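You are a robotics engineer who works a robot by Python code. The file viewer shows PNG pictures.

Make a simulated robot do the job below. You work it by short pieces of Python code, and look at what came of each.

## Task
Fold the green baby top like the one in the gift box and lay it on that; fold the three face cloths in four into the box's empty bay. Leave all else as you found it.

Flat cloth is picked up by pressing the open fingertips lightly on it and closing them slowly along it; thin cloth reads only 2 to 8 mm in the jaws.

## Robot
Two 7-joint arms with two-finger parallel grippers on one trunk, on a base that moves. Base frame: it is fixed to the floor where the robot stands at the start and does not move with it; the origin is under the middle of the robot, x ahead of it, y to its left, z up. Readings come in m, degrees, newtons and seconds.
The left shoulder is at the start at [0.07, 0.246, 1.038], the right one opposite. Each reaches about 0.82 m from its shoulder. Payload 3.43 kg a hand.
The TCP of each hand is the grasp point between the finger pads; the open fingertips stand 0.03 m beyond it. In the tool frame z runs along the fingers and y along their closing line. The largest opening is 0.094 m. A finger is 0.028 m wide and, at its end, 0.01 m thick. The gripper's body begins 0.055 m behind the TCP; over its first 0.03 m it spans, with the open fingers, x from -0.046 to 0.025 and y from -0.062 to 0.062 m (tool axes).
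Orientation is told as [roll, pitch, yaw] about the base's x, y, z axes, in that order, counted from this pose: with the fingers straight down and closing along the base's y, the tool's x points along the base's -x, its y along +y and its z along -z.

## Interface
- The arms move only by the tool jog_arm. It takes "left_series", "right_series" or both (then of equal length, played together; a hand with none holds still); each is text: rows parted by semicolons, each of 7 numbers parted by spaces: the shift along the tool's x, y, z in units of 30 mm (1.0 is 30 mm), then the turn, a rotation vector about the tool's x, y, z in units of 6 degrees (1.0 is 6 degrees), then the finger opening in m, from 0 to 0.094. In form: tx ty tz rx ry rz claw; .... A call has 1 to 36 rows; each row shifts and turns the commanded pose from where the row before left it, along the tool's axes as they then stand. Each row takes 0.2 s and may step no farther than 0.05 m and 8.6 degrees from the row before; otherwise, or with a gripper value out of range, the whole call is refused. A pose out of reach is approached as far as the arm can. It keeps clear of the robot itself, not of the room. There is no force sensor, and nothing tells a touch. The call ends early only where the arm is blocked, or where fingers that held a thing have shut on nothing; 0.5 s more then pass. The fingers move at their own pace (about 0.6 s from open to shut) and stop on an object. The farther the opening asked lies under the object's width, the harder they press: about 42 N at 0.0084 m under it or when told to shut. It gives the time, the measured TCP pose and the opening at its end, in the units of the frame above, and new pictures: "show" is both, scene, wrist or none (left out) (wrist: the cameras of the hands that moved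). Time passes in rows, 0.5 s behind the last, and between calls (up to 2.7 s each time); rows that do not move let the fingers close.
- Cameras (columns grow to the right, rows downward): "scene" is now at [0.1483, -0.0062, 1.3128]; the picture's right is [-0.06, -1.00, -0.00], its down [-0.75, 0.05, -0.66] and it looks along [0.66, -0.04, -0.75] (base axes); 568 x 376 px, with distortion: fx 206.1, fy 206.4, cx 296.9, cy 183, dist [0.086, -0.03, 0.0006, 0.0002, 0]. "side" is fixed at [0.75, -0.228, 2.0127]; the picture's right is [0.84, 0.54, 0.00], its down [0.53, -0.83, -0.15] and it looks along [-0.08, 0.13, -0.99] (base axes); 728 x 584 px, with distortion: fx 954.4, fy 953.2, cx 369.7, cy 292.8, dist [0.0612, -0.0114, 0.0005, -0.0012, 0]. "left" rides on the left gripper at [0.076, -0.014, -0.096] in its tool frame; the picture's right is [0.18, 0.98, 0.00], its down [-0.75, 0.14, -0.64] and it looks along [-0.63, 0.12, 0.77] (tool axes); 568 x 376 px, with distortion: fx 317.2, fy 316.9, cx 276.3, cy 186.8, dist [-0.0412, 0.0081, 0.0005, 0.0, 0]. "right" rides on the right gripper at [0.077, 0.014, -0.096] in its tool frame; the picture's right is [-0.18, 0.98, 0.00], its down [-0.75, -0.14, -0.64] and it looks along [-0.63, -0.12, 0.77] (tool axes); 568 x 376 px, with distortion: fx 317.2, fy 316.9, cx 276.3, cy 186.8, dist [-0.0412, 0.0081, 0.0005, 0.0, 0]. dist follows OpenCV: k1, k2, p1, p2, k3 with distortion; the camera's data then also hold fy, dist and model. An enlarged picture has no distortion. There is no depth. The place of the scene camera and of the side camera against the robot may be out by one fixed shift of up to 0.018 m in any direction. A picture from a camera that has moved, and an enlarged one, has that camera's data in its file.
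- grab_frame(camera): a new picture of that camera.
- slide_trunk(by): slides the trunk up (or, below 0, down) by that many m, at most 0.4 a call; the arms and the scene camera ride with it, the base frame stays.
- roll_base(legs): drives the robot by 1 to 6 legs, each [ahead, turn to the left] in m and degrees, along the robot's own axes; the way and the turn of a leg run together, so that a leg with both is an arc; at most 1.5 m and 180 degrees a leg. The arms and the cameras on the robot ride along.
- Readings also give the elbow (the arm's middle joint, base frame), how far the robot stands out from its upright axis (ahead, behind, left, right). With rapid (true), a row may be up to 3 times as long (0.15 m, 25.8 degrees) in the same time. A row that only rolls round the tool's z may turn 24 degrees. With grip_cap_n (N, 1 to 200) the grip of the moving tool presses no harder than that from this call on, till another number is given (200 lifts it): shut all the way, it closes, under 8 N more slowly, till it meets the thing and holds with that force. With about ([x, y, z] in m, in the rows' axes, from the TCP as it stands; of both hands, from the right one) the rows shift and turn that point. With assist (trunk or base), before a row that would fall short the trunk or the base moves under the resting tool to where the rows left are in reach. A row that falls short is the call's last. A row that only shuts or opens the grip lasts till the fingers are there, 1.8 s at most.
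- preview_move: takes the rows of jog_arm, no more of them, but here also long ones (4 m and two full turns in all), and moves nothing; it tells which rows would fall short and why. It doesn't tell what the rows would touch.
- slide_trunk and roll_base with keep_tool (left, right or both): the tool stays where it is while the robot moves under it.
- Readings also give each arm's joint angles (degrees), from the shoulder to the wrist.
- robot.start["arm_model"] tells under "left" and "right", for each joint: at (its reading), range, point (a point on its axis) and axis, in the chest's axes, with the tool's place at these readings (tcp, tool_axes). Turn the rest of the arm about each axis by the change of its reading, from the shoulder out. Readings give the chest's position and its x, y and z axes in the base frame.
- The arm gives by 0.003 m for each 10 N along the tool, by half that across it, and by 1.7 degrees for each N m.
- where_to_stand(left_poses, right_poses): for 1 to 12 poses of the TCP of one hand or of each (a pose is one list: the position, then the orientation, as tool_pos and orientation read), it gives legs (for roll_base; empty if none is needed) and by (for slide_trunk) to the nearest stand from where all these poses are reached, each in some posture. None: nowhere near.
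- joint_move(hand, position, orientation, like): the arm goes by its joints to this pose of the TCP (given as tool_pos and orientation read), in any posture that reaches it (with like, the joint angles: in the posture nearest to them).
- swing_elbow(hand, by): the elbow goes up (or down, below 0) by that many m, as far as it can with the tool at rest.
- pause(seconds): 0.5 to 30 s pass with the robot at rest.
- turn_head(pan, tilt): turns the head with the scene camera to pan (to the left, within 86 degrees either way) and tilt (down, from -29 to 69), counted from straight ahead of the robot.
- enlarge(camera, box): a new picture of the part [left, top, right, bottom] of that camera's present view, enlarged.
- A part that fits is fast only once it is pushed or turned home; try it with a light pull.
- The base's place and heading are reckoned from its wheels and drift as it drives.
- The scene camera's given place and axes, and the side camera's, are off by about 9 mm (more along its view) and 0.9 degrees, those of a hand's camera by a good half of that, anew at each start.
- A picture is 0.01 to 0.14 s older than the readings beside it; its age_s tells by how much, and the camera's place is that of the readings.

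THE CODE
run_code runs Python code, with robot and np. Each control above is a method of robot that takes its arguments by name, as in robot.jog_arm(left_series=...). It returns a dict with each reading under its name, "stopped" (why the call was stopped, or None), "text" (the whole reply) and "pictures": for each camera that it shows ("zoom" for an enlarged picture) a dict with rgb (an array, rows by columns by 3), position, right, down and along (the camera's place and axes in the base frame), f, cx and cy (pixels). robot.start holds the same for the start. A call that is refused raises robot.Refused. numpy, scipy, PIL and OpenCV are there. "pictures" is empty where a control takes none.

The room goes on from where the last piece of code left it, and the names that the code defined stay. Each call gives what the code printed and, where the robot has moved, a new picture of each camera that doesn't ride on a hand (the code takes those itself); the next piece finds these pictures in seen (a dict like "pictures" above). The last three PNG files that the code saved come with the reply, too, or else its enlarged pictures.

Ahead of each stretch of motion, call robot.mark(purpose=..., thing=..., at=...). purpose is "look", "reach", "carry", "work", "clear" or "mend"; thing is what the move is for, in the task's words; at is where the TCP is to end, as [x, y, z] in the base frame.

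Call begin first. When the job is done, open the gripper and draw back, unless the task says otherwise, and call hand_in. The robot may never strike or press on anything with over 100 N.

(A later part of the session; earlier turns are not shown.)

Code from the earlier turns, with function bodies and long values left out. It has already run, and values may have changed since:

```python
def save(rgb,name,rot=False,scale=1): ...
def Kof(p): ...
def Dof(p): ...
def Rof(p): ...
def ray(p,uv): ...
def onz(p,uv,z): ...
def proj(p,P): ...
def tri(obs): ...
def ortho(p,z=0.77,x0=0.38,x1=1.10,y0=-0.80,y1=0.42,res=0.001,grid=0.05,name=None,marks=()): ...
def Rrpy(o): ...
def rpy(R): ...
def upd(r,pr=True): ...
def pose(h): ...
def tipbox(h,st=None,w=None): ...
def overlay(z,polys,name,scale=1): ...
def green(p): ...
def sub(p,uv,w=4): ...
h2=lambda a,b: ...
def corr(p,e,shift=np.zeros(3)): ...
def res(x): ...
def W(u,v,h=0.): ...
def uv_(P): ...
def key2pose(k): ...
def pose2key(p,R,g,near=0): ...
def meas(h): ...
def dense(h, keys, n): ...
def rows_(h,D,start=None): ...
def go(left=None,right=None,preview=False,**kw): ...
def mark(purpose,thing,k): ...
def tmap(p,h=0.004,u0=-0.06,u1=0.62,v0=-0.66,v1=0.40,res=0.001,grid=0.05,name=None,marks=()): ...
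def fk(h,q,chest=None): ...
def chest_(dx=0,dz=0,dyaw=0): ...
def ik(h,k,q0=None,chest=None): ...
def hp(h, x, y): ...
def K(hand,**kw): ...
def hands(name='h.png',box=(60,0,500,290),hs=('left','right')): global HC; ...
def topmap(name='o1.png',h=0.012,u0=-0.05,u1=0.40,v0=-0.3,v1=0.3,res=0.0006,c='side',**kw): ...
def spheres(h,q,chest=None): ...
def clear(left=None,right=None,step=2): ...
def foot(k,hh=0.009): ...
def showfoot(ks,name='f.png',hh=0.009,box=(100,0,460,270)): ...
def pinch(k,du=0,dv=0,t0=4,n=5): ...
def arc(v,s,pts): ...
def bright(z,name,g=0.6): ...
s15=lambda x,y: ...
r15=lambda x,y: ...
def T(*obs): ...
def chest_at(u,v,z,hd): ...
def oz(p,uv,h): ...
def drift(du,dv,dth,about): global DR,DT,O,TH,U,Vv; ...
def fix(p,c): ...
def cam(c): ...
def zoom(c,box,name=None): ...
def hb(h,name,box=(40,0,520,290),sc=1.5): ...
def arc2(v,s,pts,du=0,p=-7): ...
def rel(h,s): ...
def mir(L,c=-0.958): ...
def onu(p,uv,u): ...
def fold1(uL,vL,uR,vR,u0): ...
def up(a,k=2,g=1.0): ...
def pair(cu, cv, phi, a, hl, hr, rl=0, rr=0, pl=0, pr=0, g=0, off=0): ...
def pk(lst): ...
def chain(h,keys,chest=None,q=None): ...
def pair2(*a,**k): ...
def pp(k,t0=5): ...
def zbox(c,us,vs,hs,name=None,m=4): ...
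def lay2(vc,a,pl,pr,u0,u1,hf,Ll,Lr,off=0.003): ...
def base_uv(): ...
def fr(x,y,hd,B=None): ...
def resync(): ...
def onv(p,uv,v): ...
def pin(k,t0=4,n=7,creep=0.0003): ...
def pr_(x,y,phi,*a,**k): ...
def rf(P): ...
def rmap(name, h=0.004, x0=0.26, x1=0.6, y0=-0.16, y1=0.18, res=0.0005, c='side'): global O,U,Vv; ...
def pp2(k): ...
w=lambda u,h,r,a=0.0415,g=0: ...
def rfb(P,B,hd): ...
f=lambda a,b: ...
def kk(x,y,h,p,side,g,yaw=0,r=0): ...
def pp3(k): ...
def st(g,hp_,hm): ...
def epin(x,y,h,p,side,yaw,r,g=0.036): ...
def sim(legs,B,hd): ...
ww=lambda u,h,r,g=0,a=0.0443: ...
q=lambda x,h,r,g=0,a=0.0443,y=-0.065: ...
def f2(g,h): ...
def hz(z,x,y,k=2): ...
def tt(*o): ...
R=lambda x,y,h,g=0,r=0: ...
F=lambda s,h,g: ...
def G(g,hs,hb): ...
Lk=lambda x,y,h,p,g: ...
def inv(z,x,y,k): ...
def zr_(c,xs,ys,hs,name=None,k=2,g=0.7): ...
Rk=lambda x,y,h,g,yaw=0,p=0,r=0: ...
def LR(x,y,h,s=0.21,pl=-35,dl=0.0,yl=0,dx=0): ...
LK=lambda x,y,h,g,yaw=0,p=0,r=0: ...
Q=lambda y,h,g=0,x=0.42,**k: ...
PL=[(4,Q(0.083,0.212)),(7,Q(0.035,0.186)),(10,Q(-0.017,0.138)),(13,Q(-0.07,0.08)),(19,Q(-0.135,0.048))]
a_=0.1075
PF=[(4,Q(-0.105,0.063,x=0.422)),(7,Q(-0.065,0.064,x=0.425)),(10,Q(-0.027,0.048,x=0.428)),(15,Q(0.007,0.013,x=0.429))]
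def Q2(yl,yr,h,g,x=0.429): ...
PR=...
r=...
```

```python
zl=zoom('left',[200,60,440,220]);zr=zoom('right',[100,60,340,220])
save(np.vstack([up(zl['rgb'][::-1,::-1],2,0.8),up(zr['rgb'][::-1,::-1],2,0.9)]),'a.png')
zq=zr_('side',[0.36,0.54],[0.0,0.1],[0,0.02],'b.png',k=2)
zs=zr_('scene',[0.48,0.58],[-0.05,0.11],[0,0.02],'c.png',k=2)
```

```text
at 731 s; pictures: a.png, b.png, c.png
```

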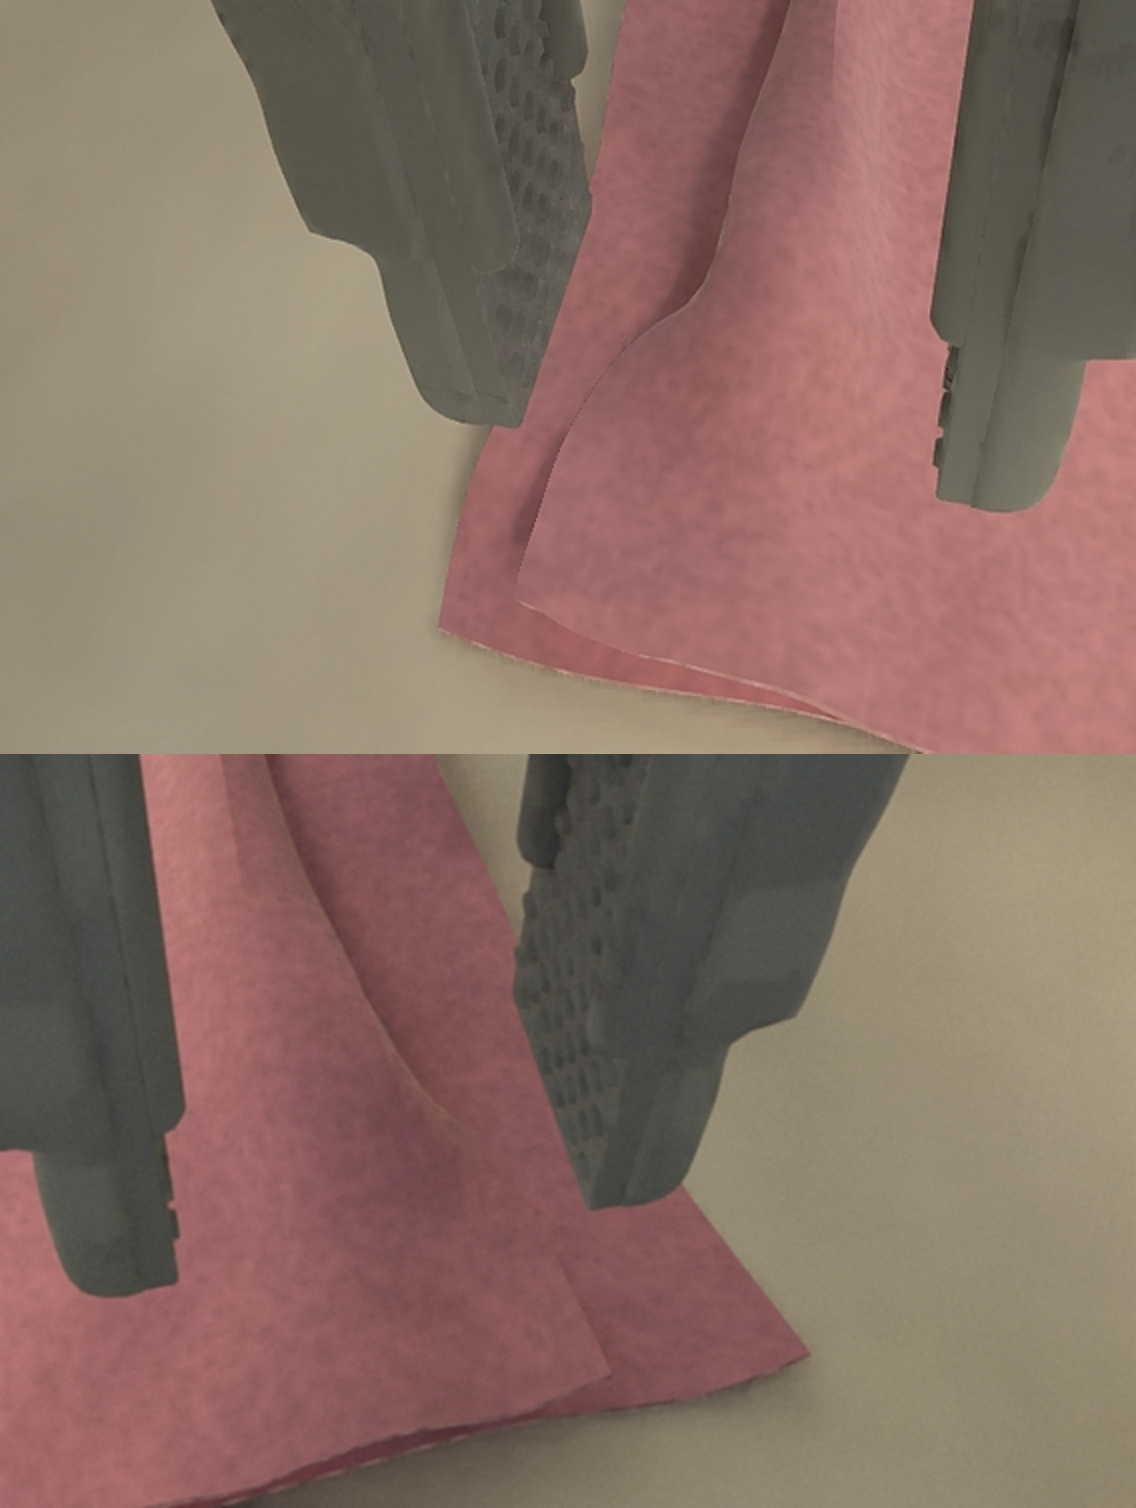

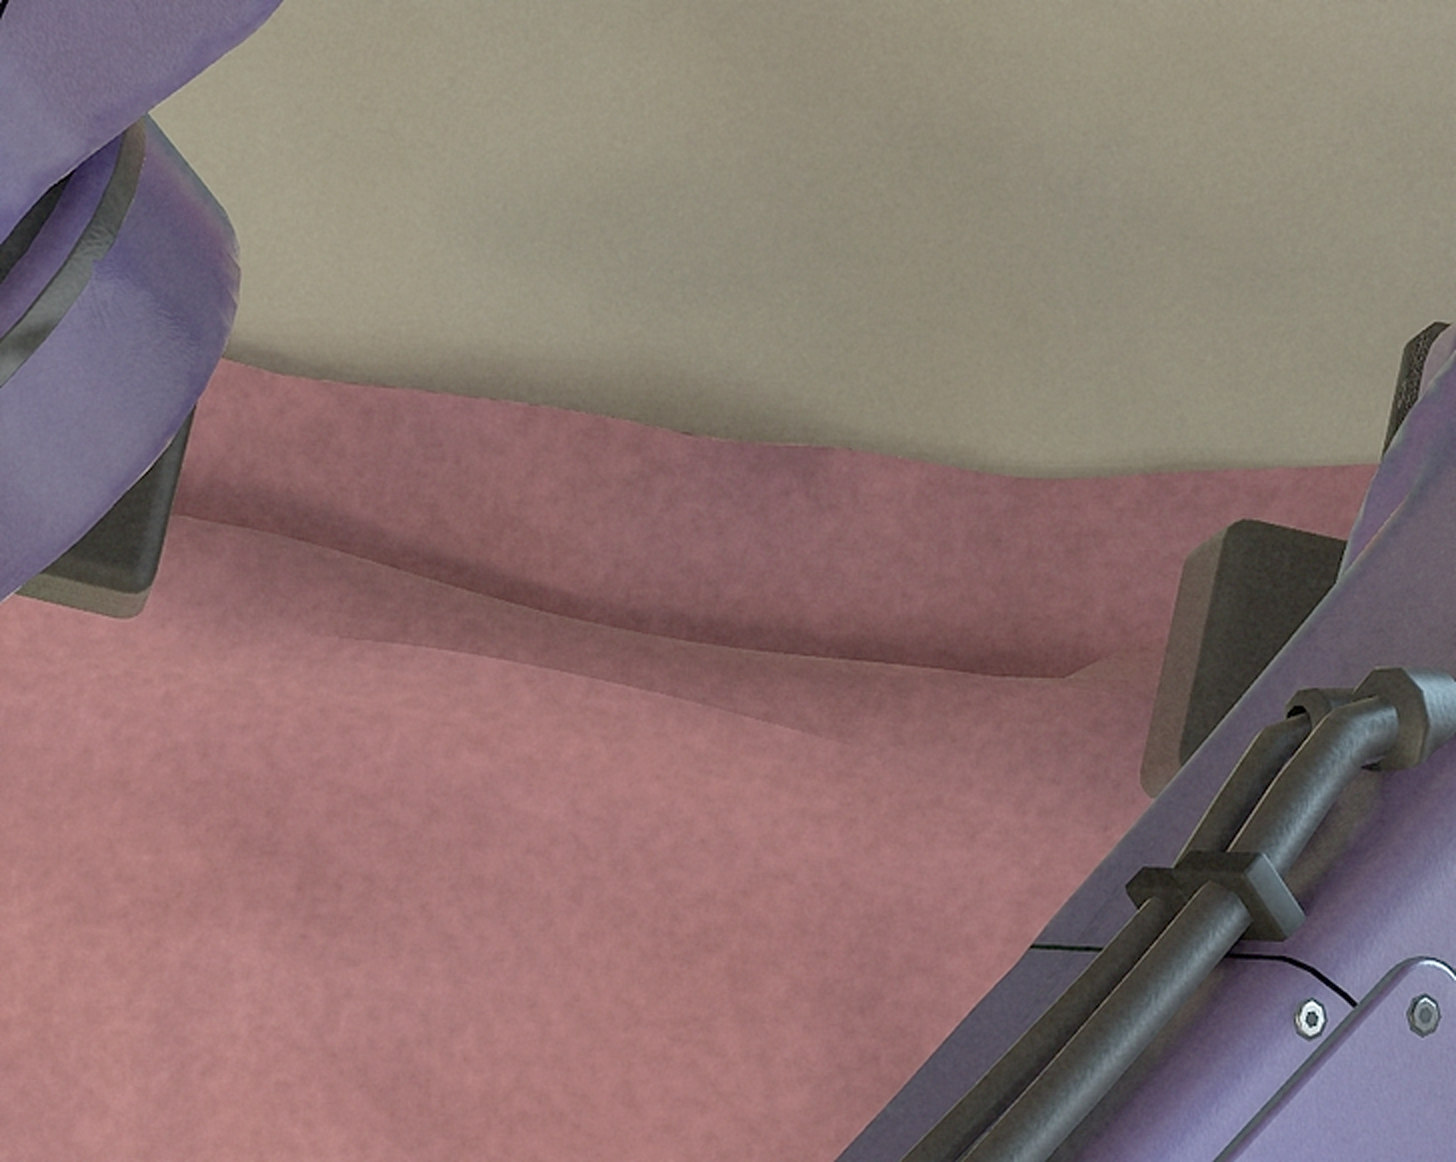

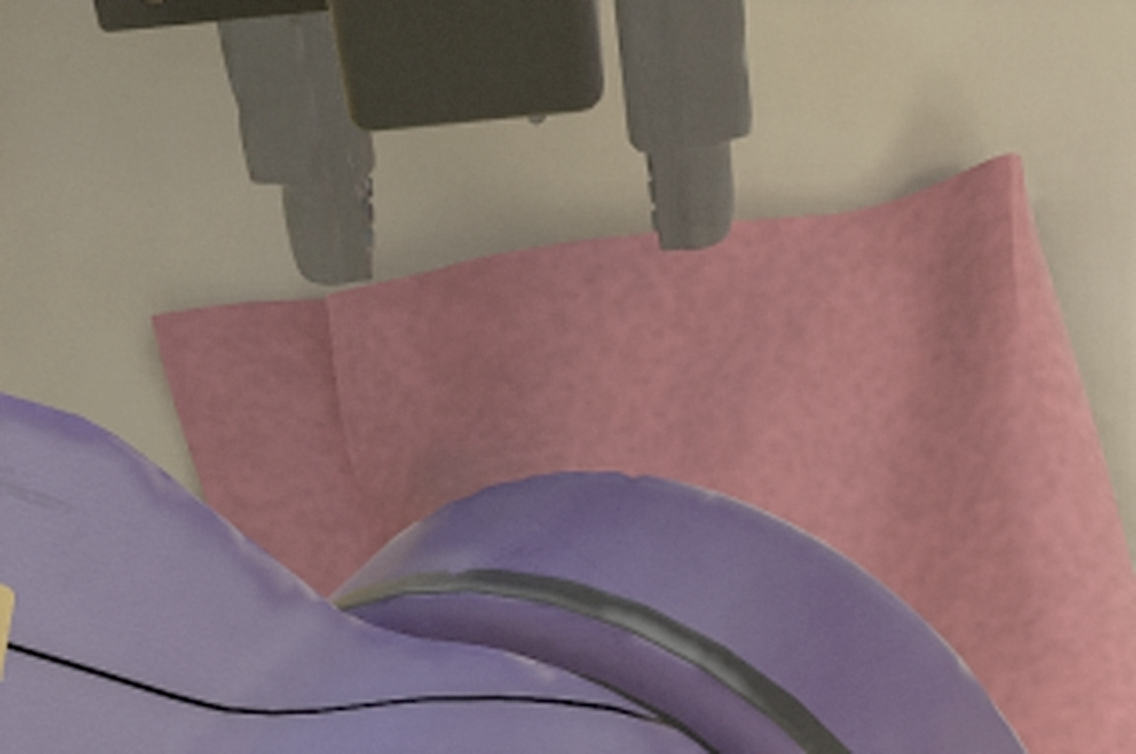

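```python
k=Rk(0.484,0.039,0.009,0.042,100)
a=k.copy();a[2]=0.035
k1=k.copy();k1[6]=0.012;k2=k.copy();k2[6]=0;k2[2]+=0.0005
Rp=[(5,a),(9,k),(10,k),(17,k1),(19,k2)]
clear(right=Rp,step=4)
mark('mend','pink face cloth: even up the top hem',k)
r=go(right=Rp)
zr=zoom('right',[100,40,380,225]);save(up(zr['rgb'][::-1,::-1],2,0.9),'a.png')
zl=zoom('left',[200,60,440,220]);save(up(zl['rgb'][::-1,::-1],2,0.8),'b.png')
```

```text
clearance [0.036, 0.041, 0.041, 0.041, 0.041]
t 741.5 stopped None
  right at [  0.3652  -0.0664   0.0098   0.2      0.1    201.75     0.0031] err [-0.001   0.0002  0.0003  0.2     0.1    -0.1841] q [75.5, 3.0, 70.0, 68.5, -75.0, -77.7, -98.3] el [0.785, -0.351, 1.136]
at 741 s; pictures: scene, side, a.png, b.png
```

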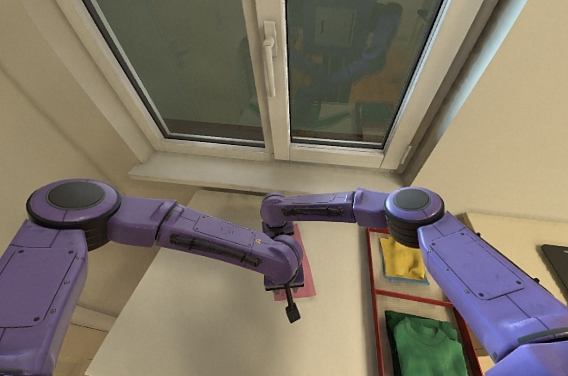

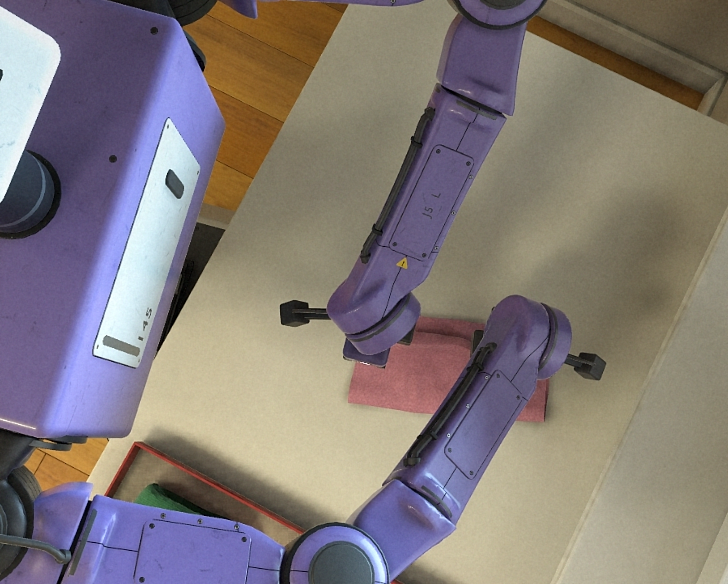

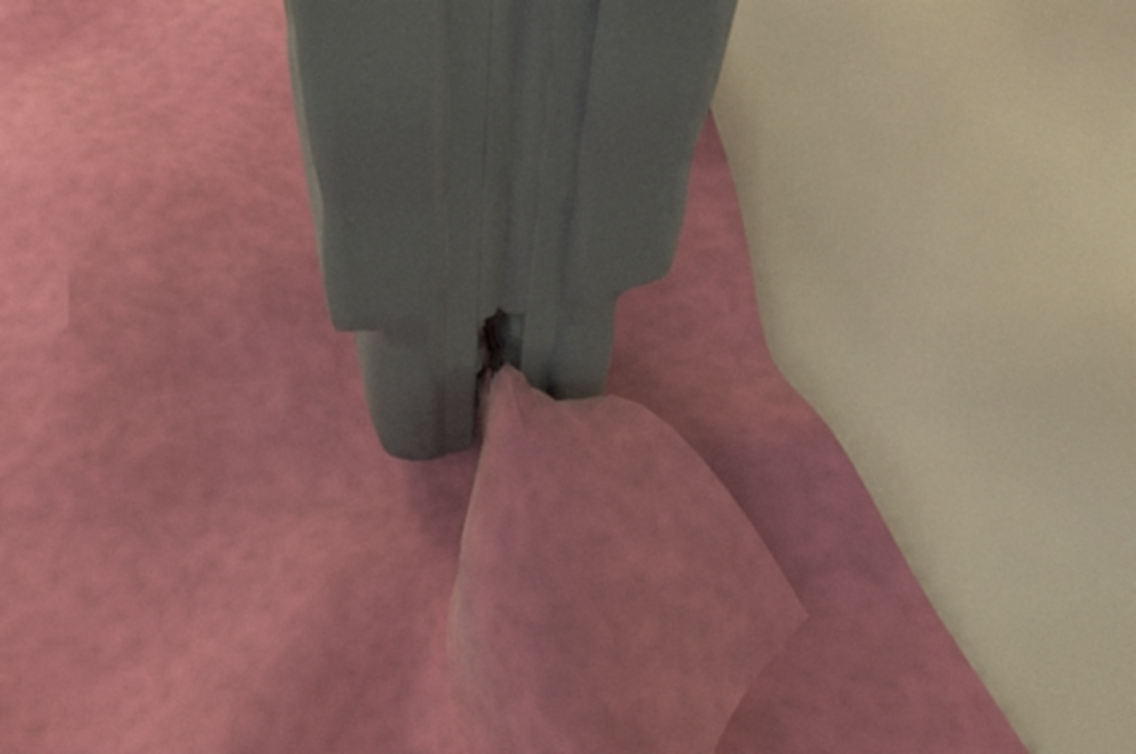

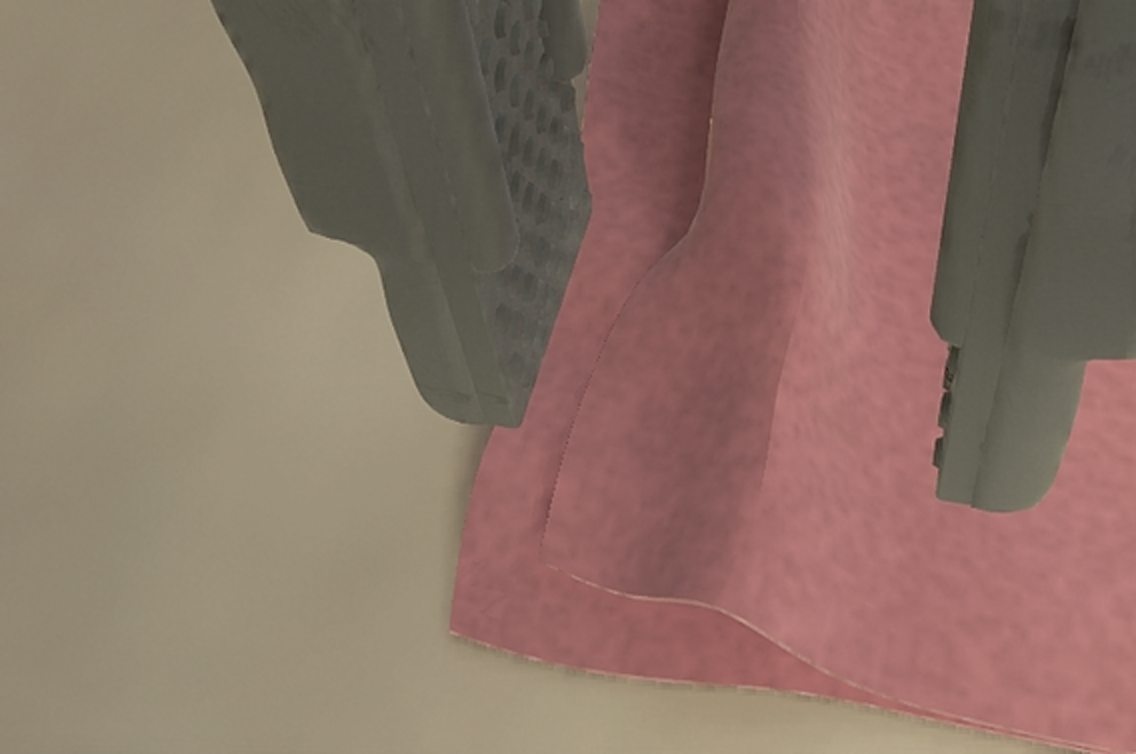

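```python
k1=Rk(0.4835,0.041,0.028,0,100);k2=Rk(0.481,0.058,0.034,0,100)
r=go(right=[(4,k1),(9,k2)])
zr=zoom('right',[60,0,460,265]);save(up(zr['rgb'][::-1,::-1],2,0.9),'a.png')
zl=zoom('left',[200,60,440,220]);save(up(zl['rgb'][::-1,::-1],2,0.8),'b.png')
z=rmap('c.png',h=0.004,x0=0.28,x1=0.60,y0=-0.10,y1=0.14,res=0.0004)
```

```text
t 743.6 stopped None
  right at [  0.3582  -0.0487   0.0338   0.2      0.1    201.75     0.0031] err [-0.0012 -0.0001 -0.0002  0.2     0.1    -0.1841] q [77.4, 1.1, 71.3, 68.9, -72.7, -80.7, -95.7] el [0.784, -0.341, 1.147]
at 744 s; pictures: scene, side, a.png, b.png, c.png
```

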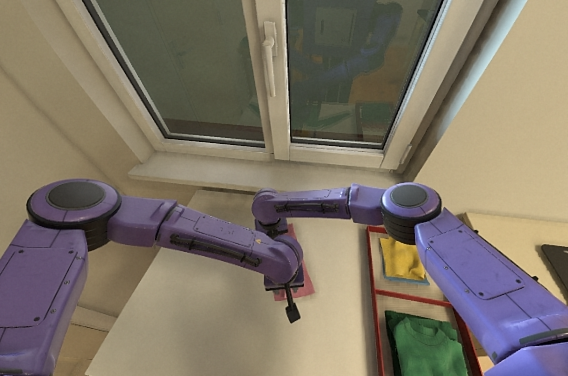

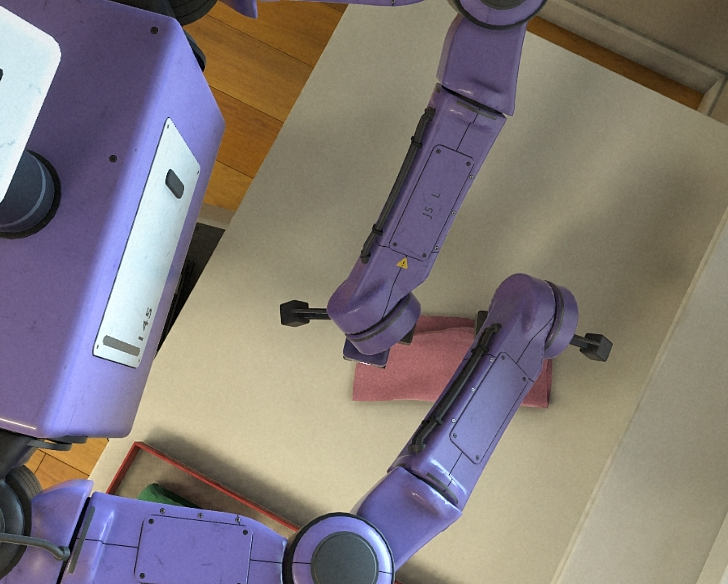

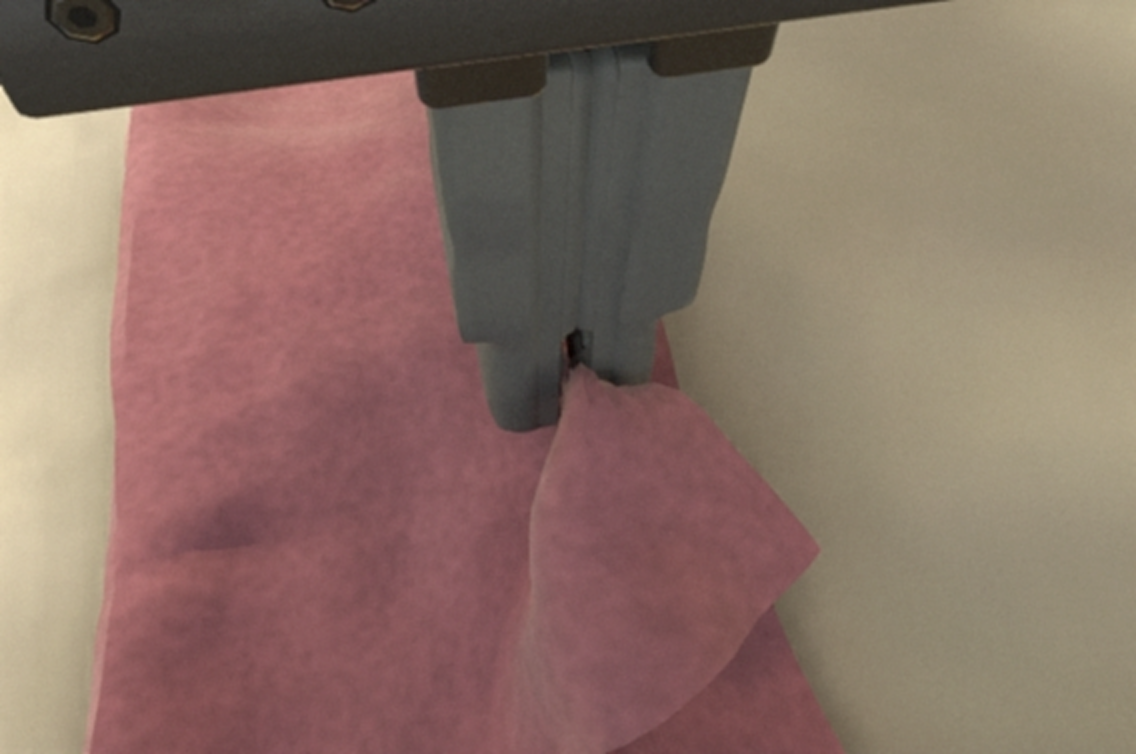

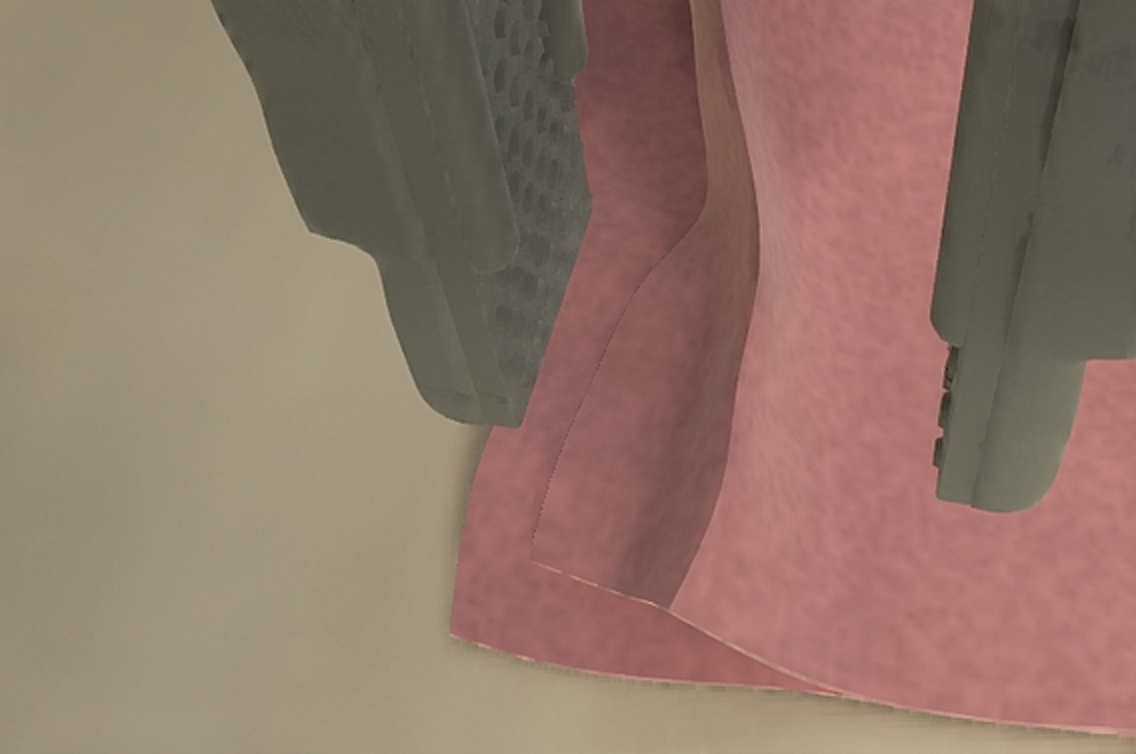

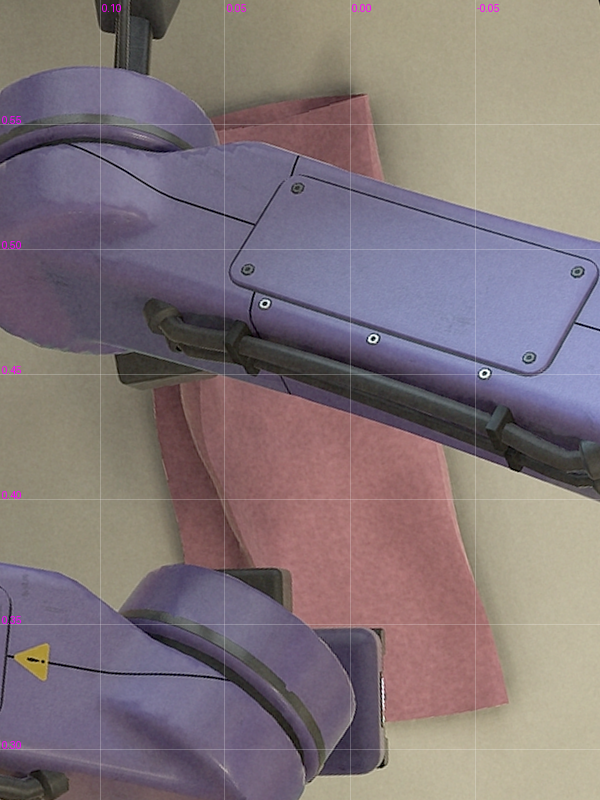

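```python
z=rmap('a.png',h=0.004,x0=0.40,x1=0.59,y0=-0.05,y1=0.14,res=0.0002,c='right')
z=rmap('b.png',h=0.004,x0=0.28,x1=0.48,y0=-0.09,y1=0.11,res=0.0002,c='left')
z=rmap('c.png',h=0.004,x0=0.28,x1=0.60,y0=-0.10,y1=0.14,res=0.0004,c='scene')
```

```text
at 744 s; pictures: a.png, b.png, c.png
```

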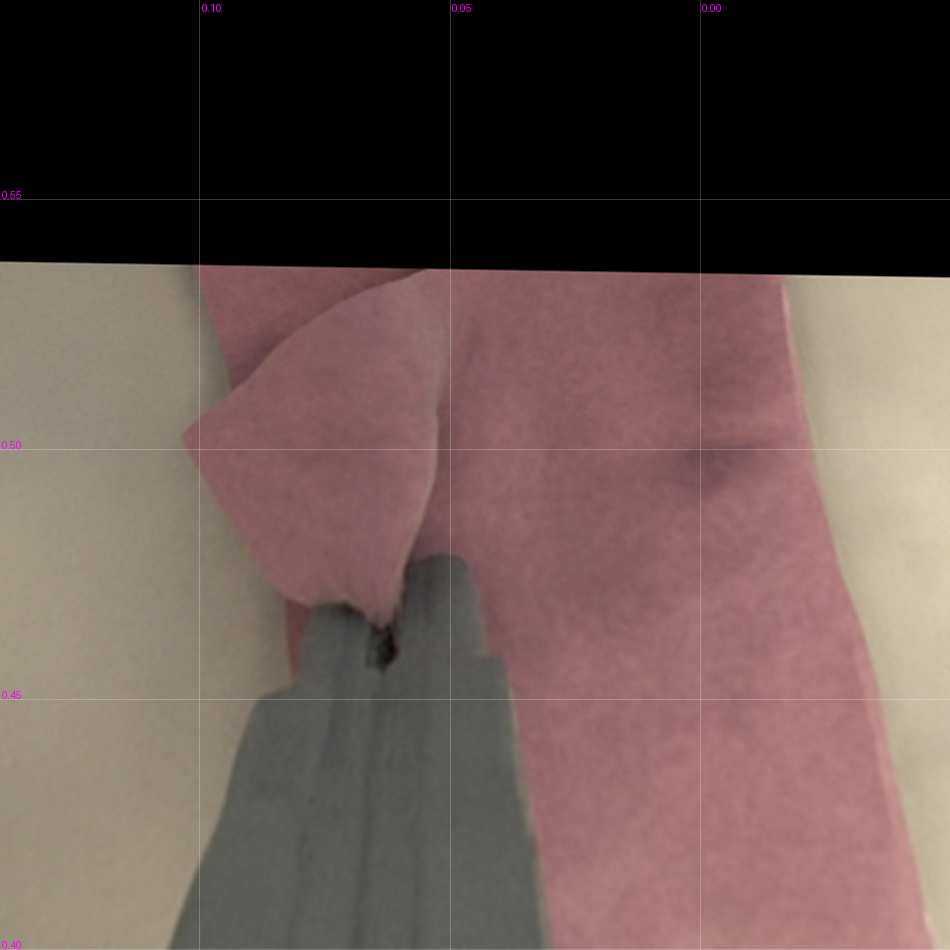

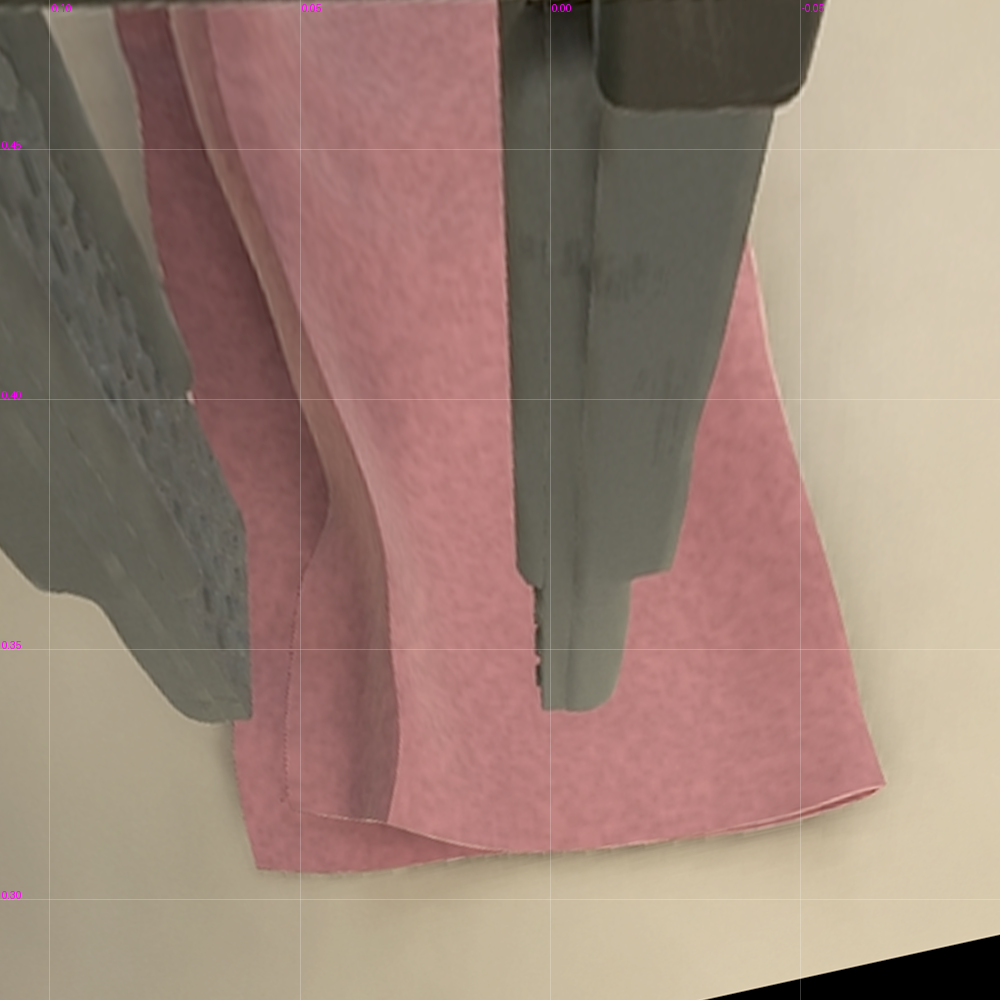

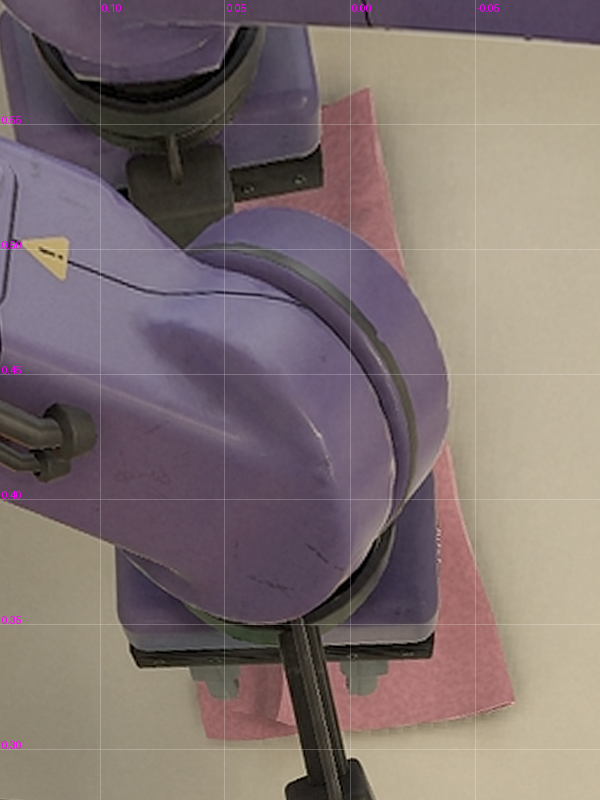

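```python
k1=Rk(0.481,0.052,0.027,0,100);k2=Rk(0.481,0.057,0.03,0.03,100);k3=Rk(0.481,0.06,0.04,0.055,100);k4=Rk(0.50,0.04,0.085,0.045,92)
r=go(right=[(3,k1),(5,k2),(7,k3),(12,k4)])
z=rmap('a.png',h=0.004,x0=0.40,x1=0.59,y0=-0.05,y1=0.14,res=0.0003,c='right')
z=rmap('b.png',h=0.004,x0=0.28,x1=0.48,y0=-0.09,y1=0.11,res=0.0003,c='left')
hands('c.png',box=(40,0,530,324))
```

```text
t 746.8 stopped None
  right at [  0.3805  -0.0625   0.0846   0.1      0.2    194.15     0.0443] err [-0.0012 -0.0002 -0.0004  0.1     0.2     0.2159] q [83.6, 5.3, 72.8, 73.3, -67.0, -84.5, -88.5] el [0.798, -0.359, 1.178]
at 747 s; pictures: scene, side, a.png, b.png, c.png
```

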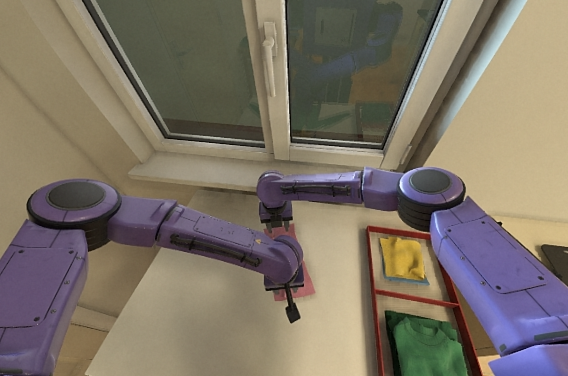

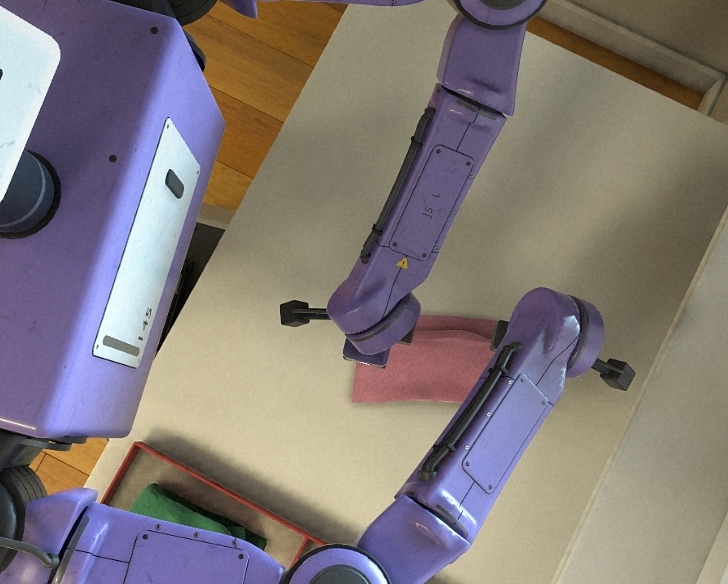

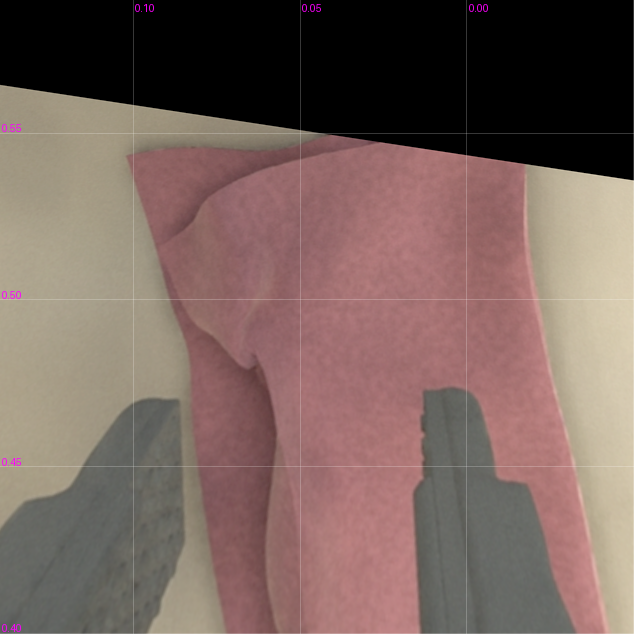

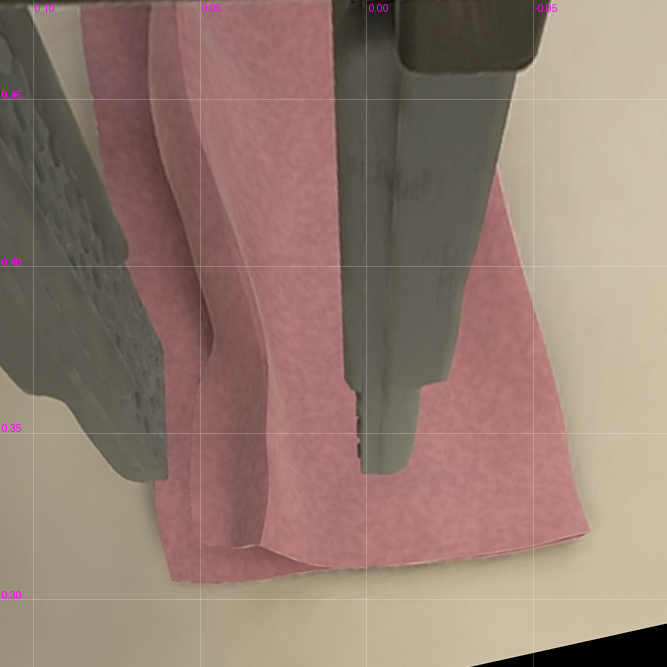

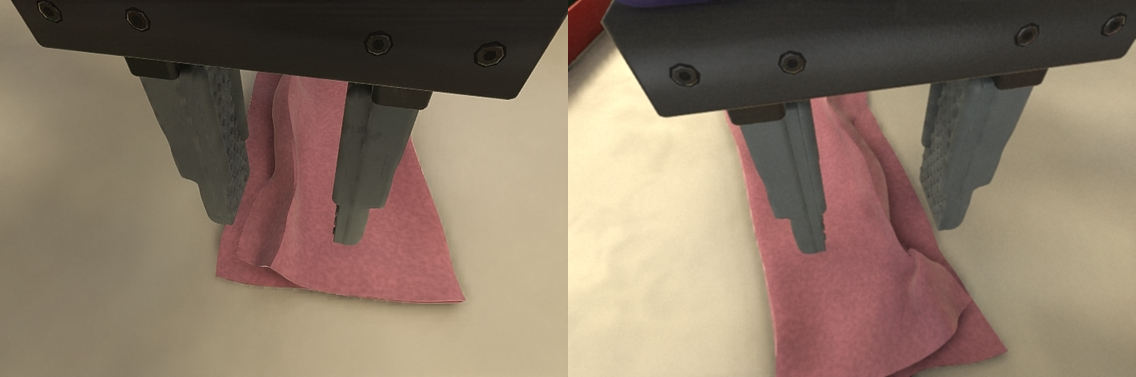

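```python
PM=[(5,pr_(0.42,0.026,-68,0.088,0.075,0.085,pl=-1,pr=-2,g=0.039)),(10,pr_(0.428,0.022,-38,0.08,0.07,0.07,pl=-3,pr=-8,g=0.038)),(16,pr_(0.432,0.02,-11,0.062,0.045,0.045,pl=-6,pr=-14,g=0.038))]
r=go(**pk(PM),preview=True);clear(**pk(PM),step=2)
```

```text
left max step [0.011 6.374]
right max step [0.011 6.506]
every row is in reach
clearance [0.046, 0.046, 0.049, 0.049, 0.048, 0.039, 0.032, 0.03]
at 747 s; pictures: scene, side
```

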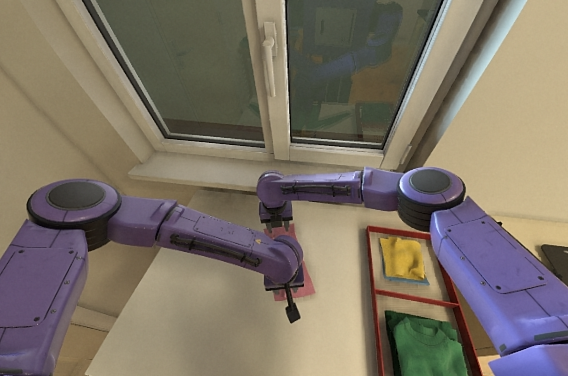

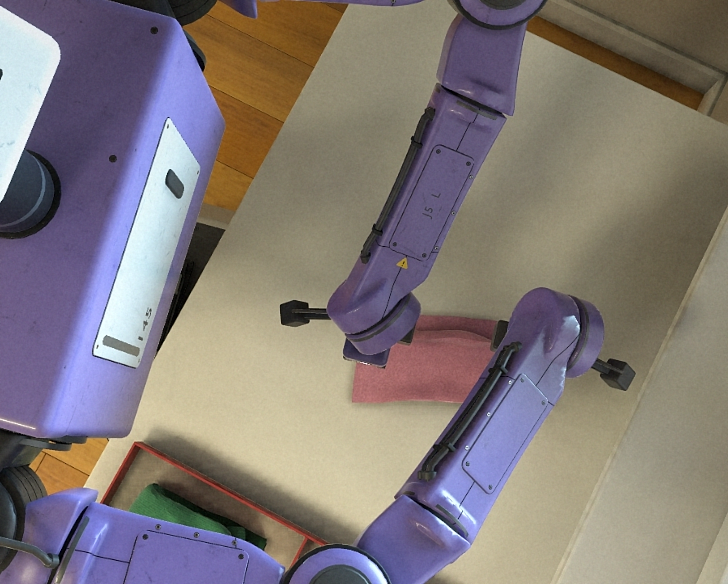

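```python
mark('reach','pink face cloth: midline, for the second fold',PM[-1][1][0])
r=go(**pk(PM))
z=rmap('a.png',h=0.006,x0=0.28,x1=0.60,y0=-0.11,y1=0.15,res=0.0003,c='side')
z=rmap('b.png',h=0.006,x0=0.28,x1=0.60,y0=-0.11,y1=0.15,res=0.0003,c='scene')
HC={h:zoom(h,(0,0,568,376)) for h in('left','right')}
save(np.vstack([up(HC[h]['rgb'][::-1,::-1],2,0.85) for h in HC]),'c.png')
```

```text
t 750.6 stopped None
  left at [  0.2952  -0.0396   0.0443  -0.      -6.1    -67.15     0.0393] err [ 0.0001 -0.0008 -0.0007 -0.     -0.1    -0.0841] q [84.4, 34.2, 64.2, 107.1, -85.3, -68.0, 16.8] el [0.5689, 0.231, 1.181]
  right at [  0.3423  -0.1528   0.0443  -0.1    -14.     113.15     0.0384] err [-0.0011  0.0003 -0.0007 -0.1     0.      0.2159] q [84.8, 29.0, 64.0, 97.7, -74.8, -59.0, -18.3] el [0.811, -0.48, 1.182]
at 751 s; pictures: scene, side, a.png, b.png, c.png
```

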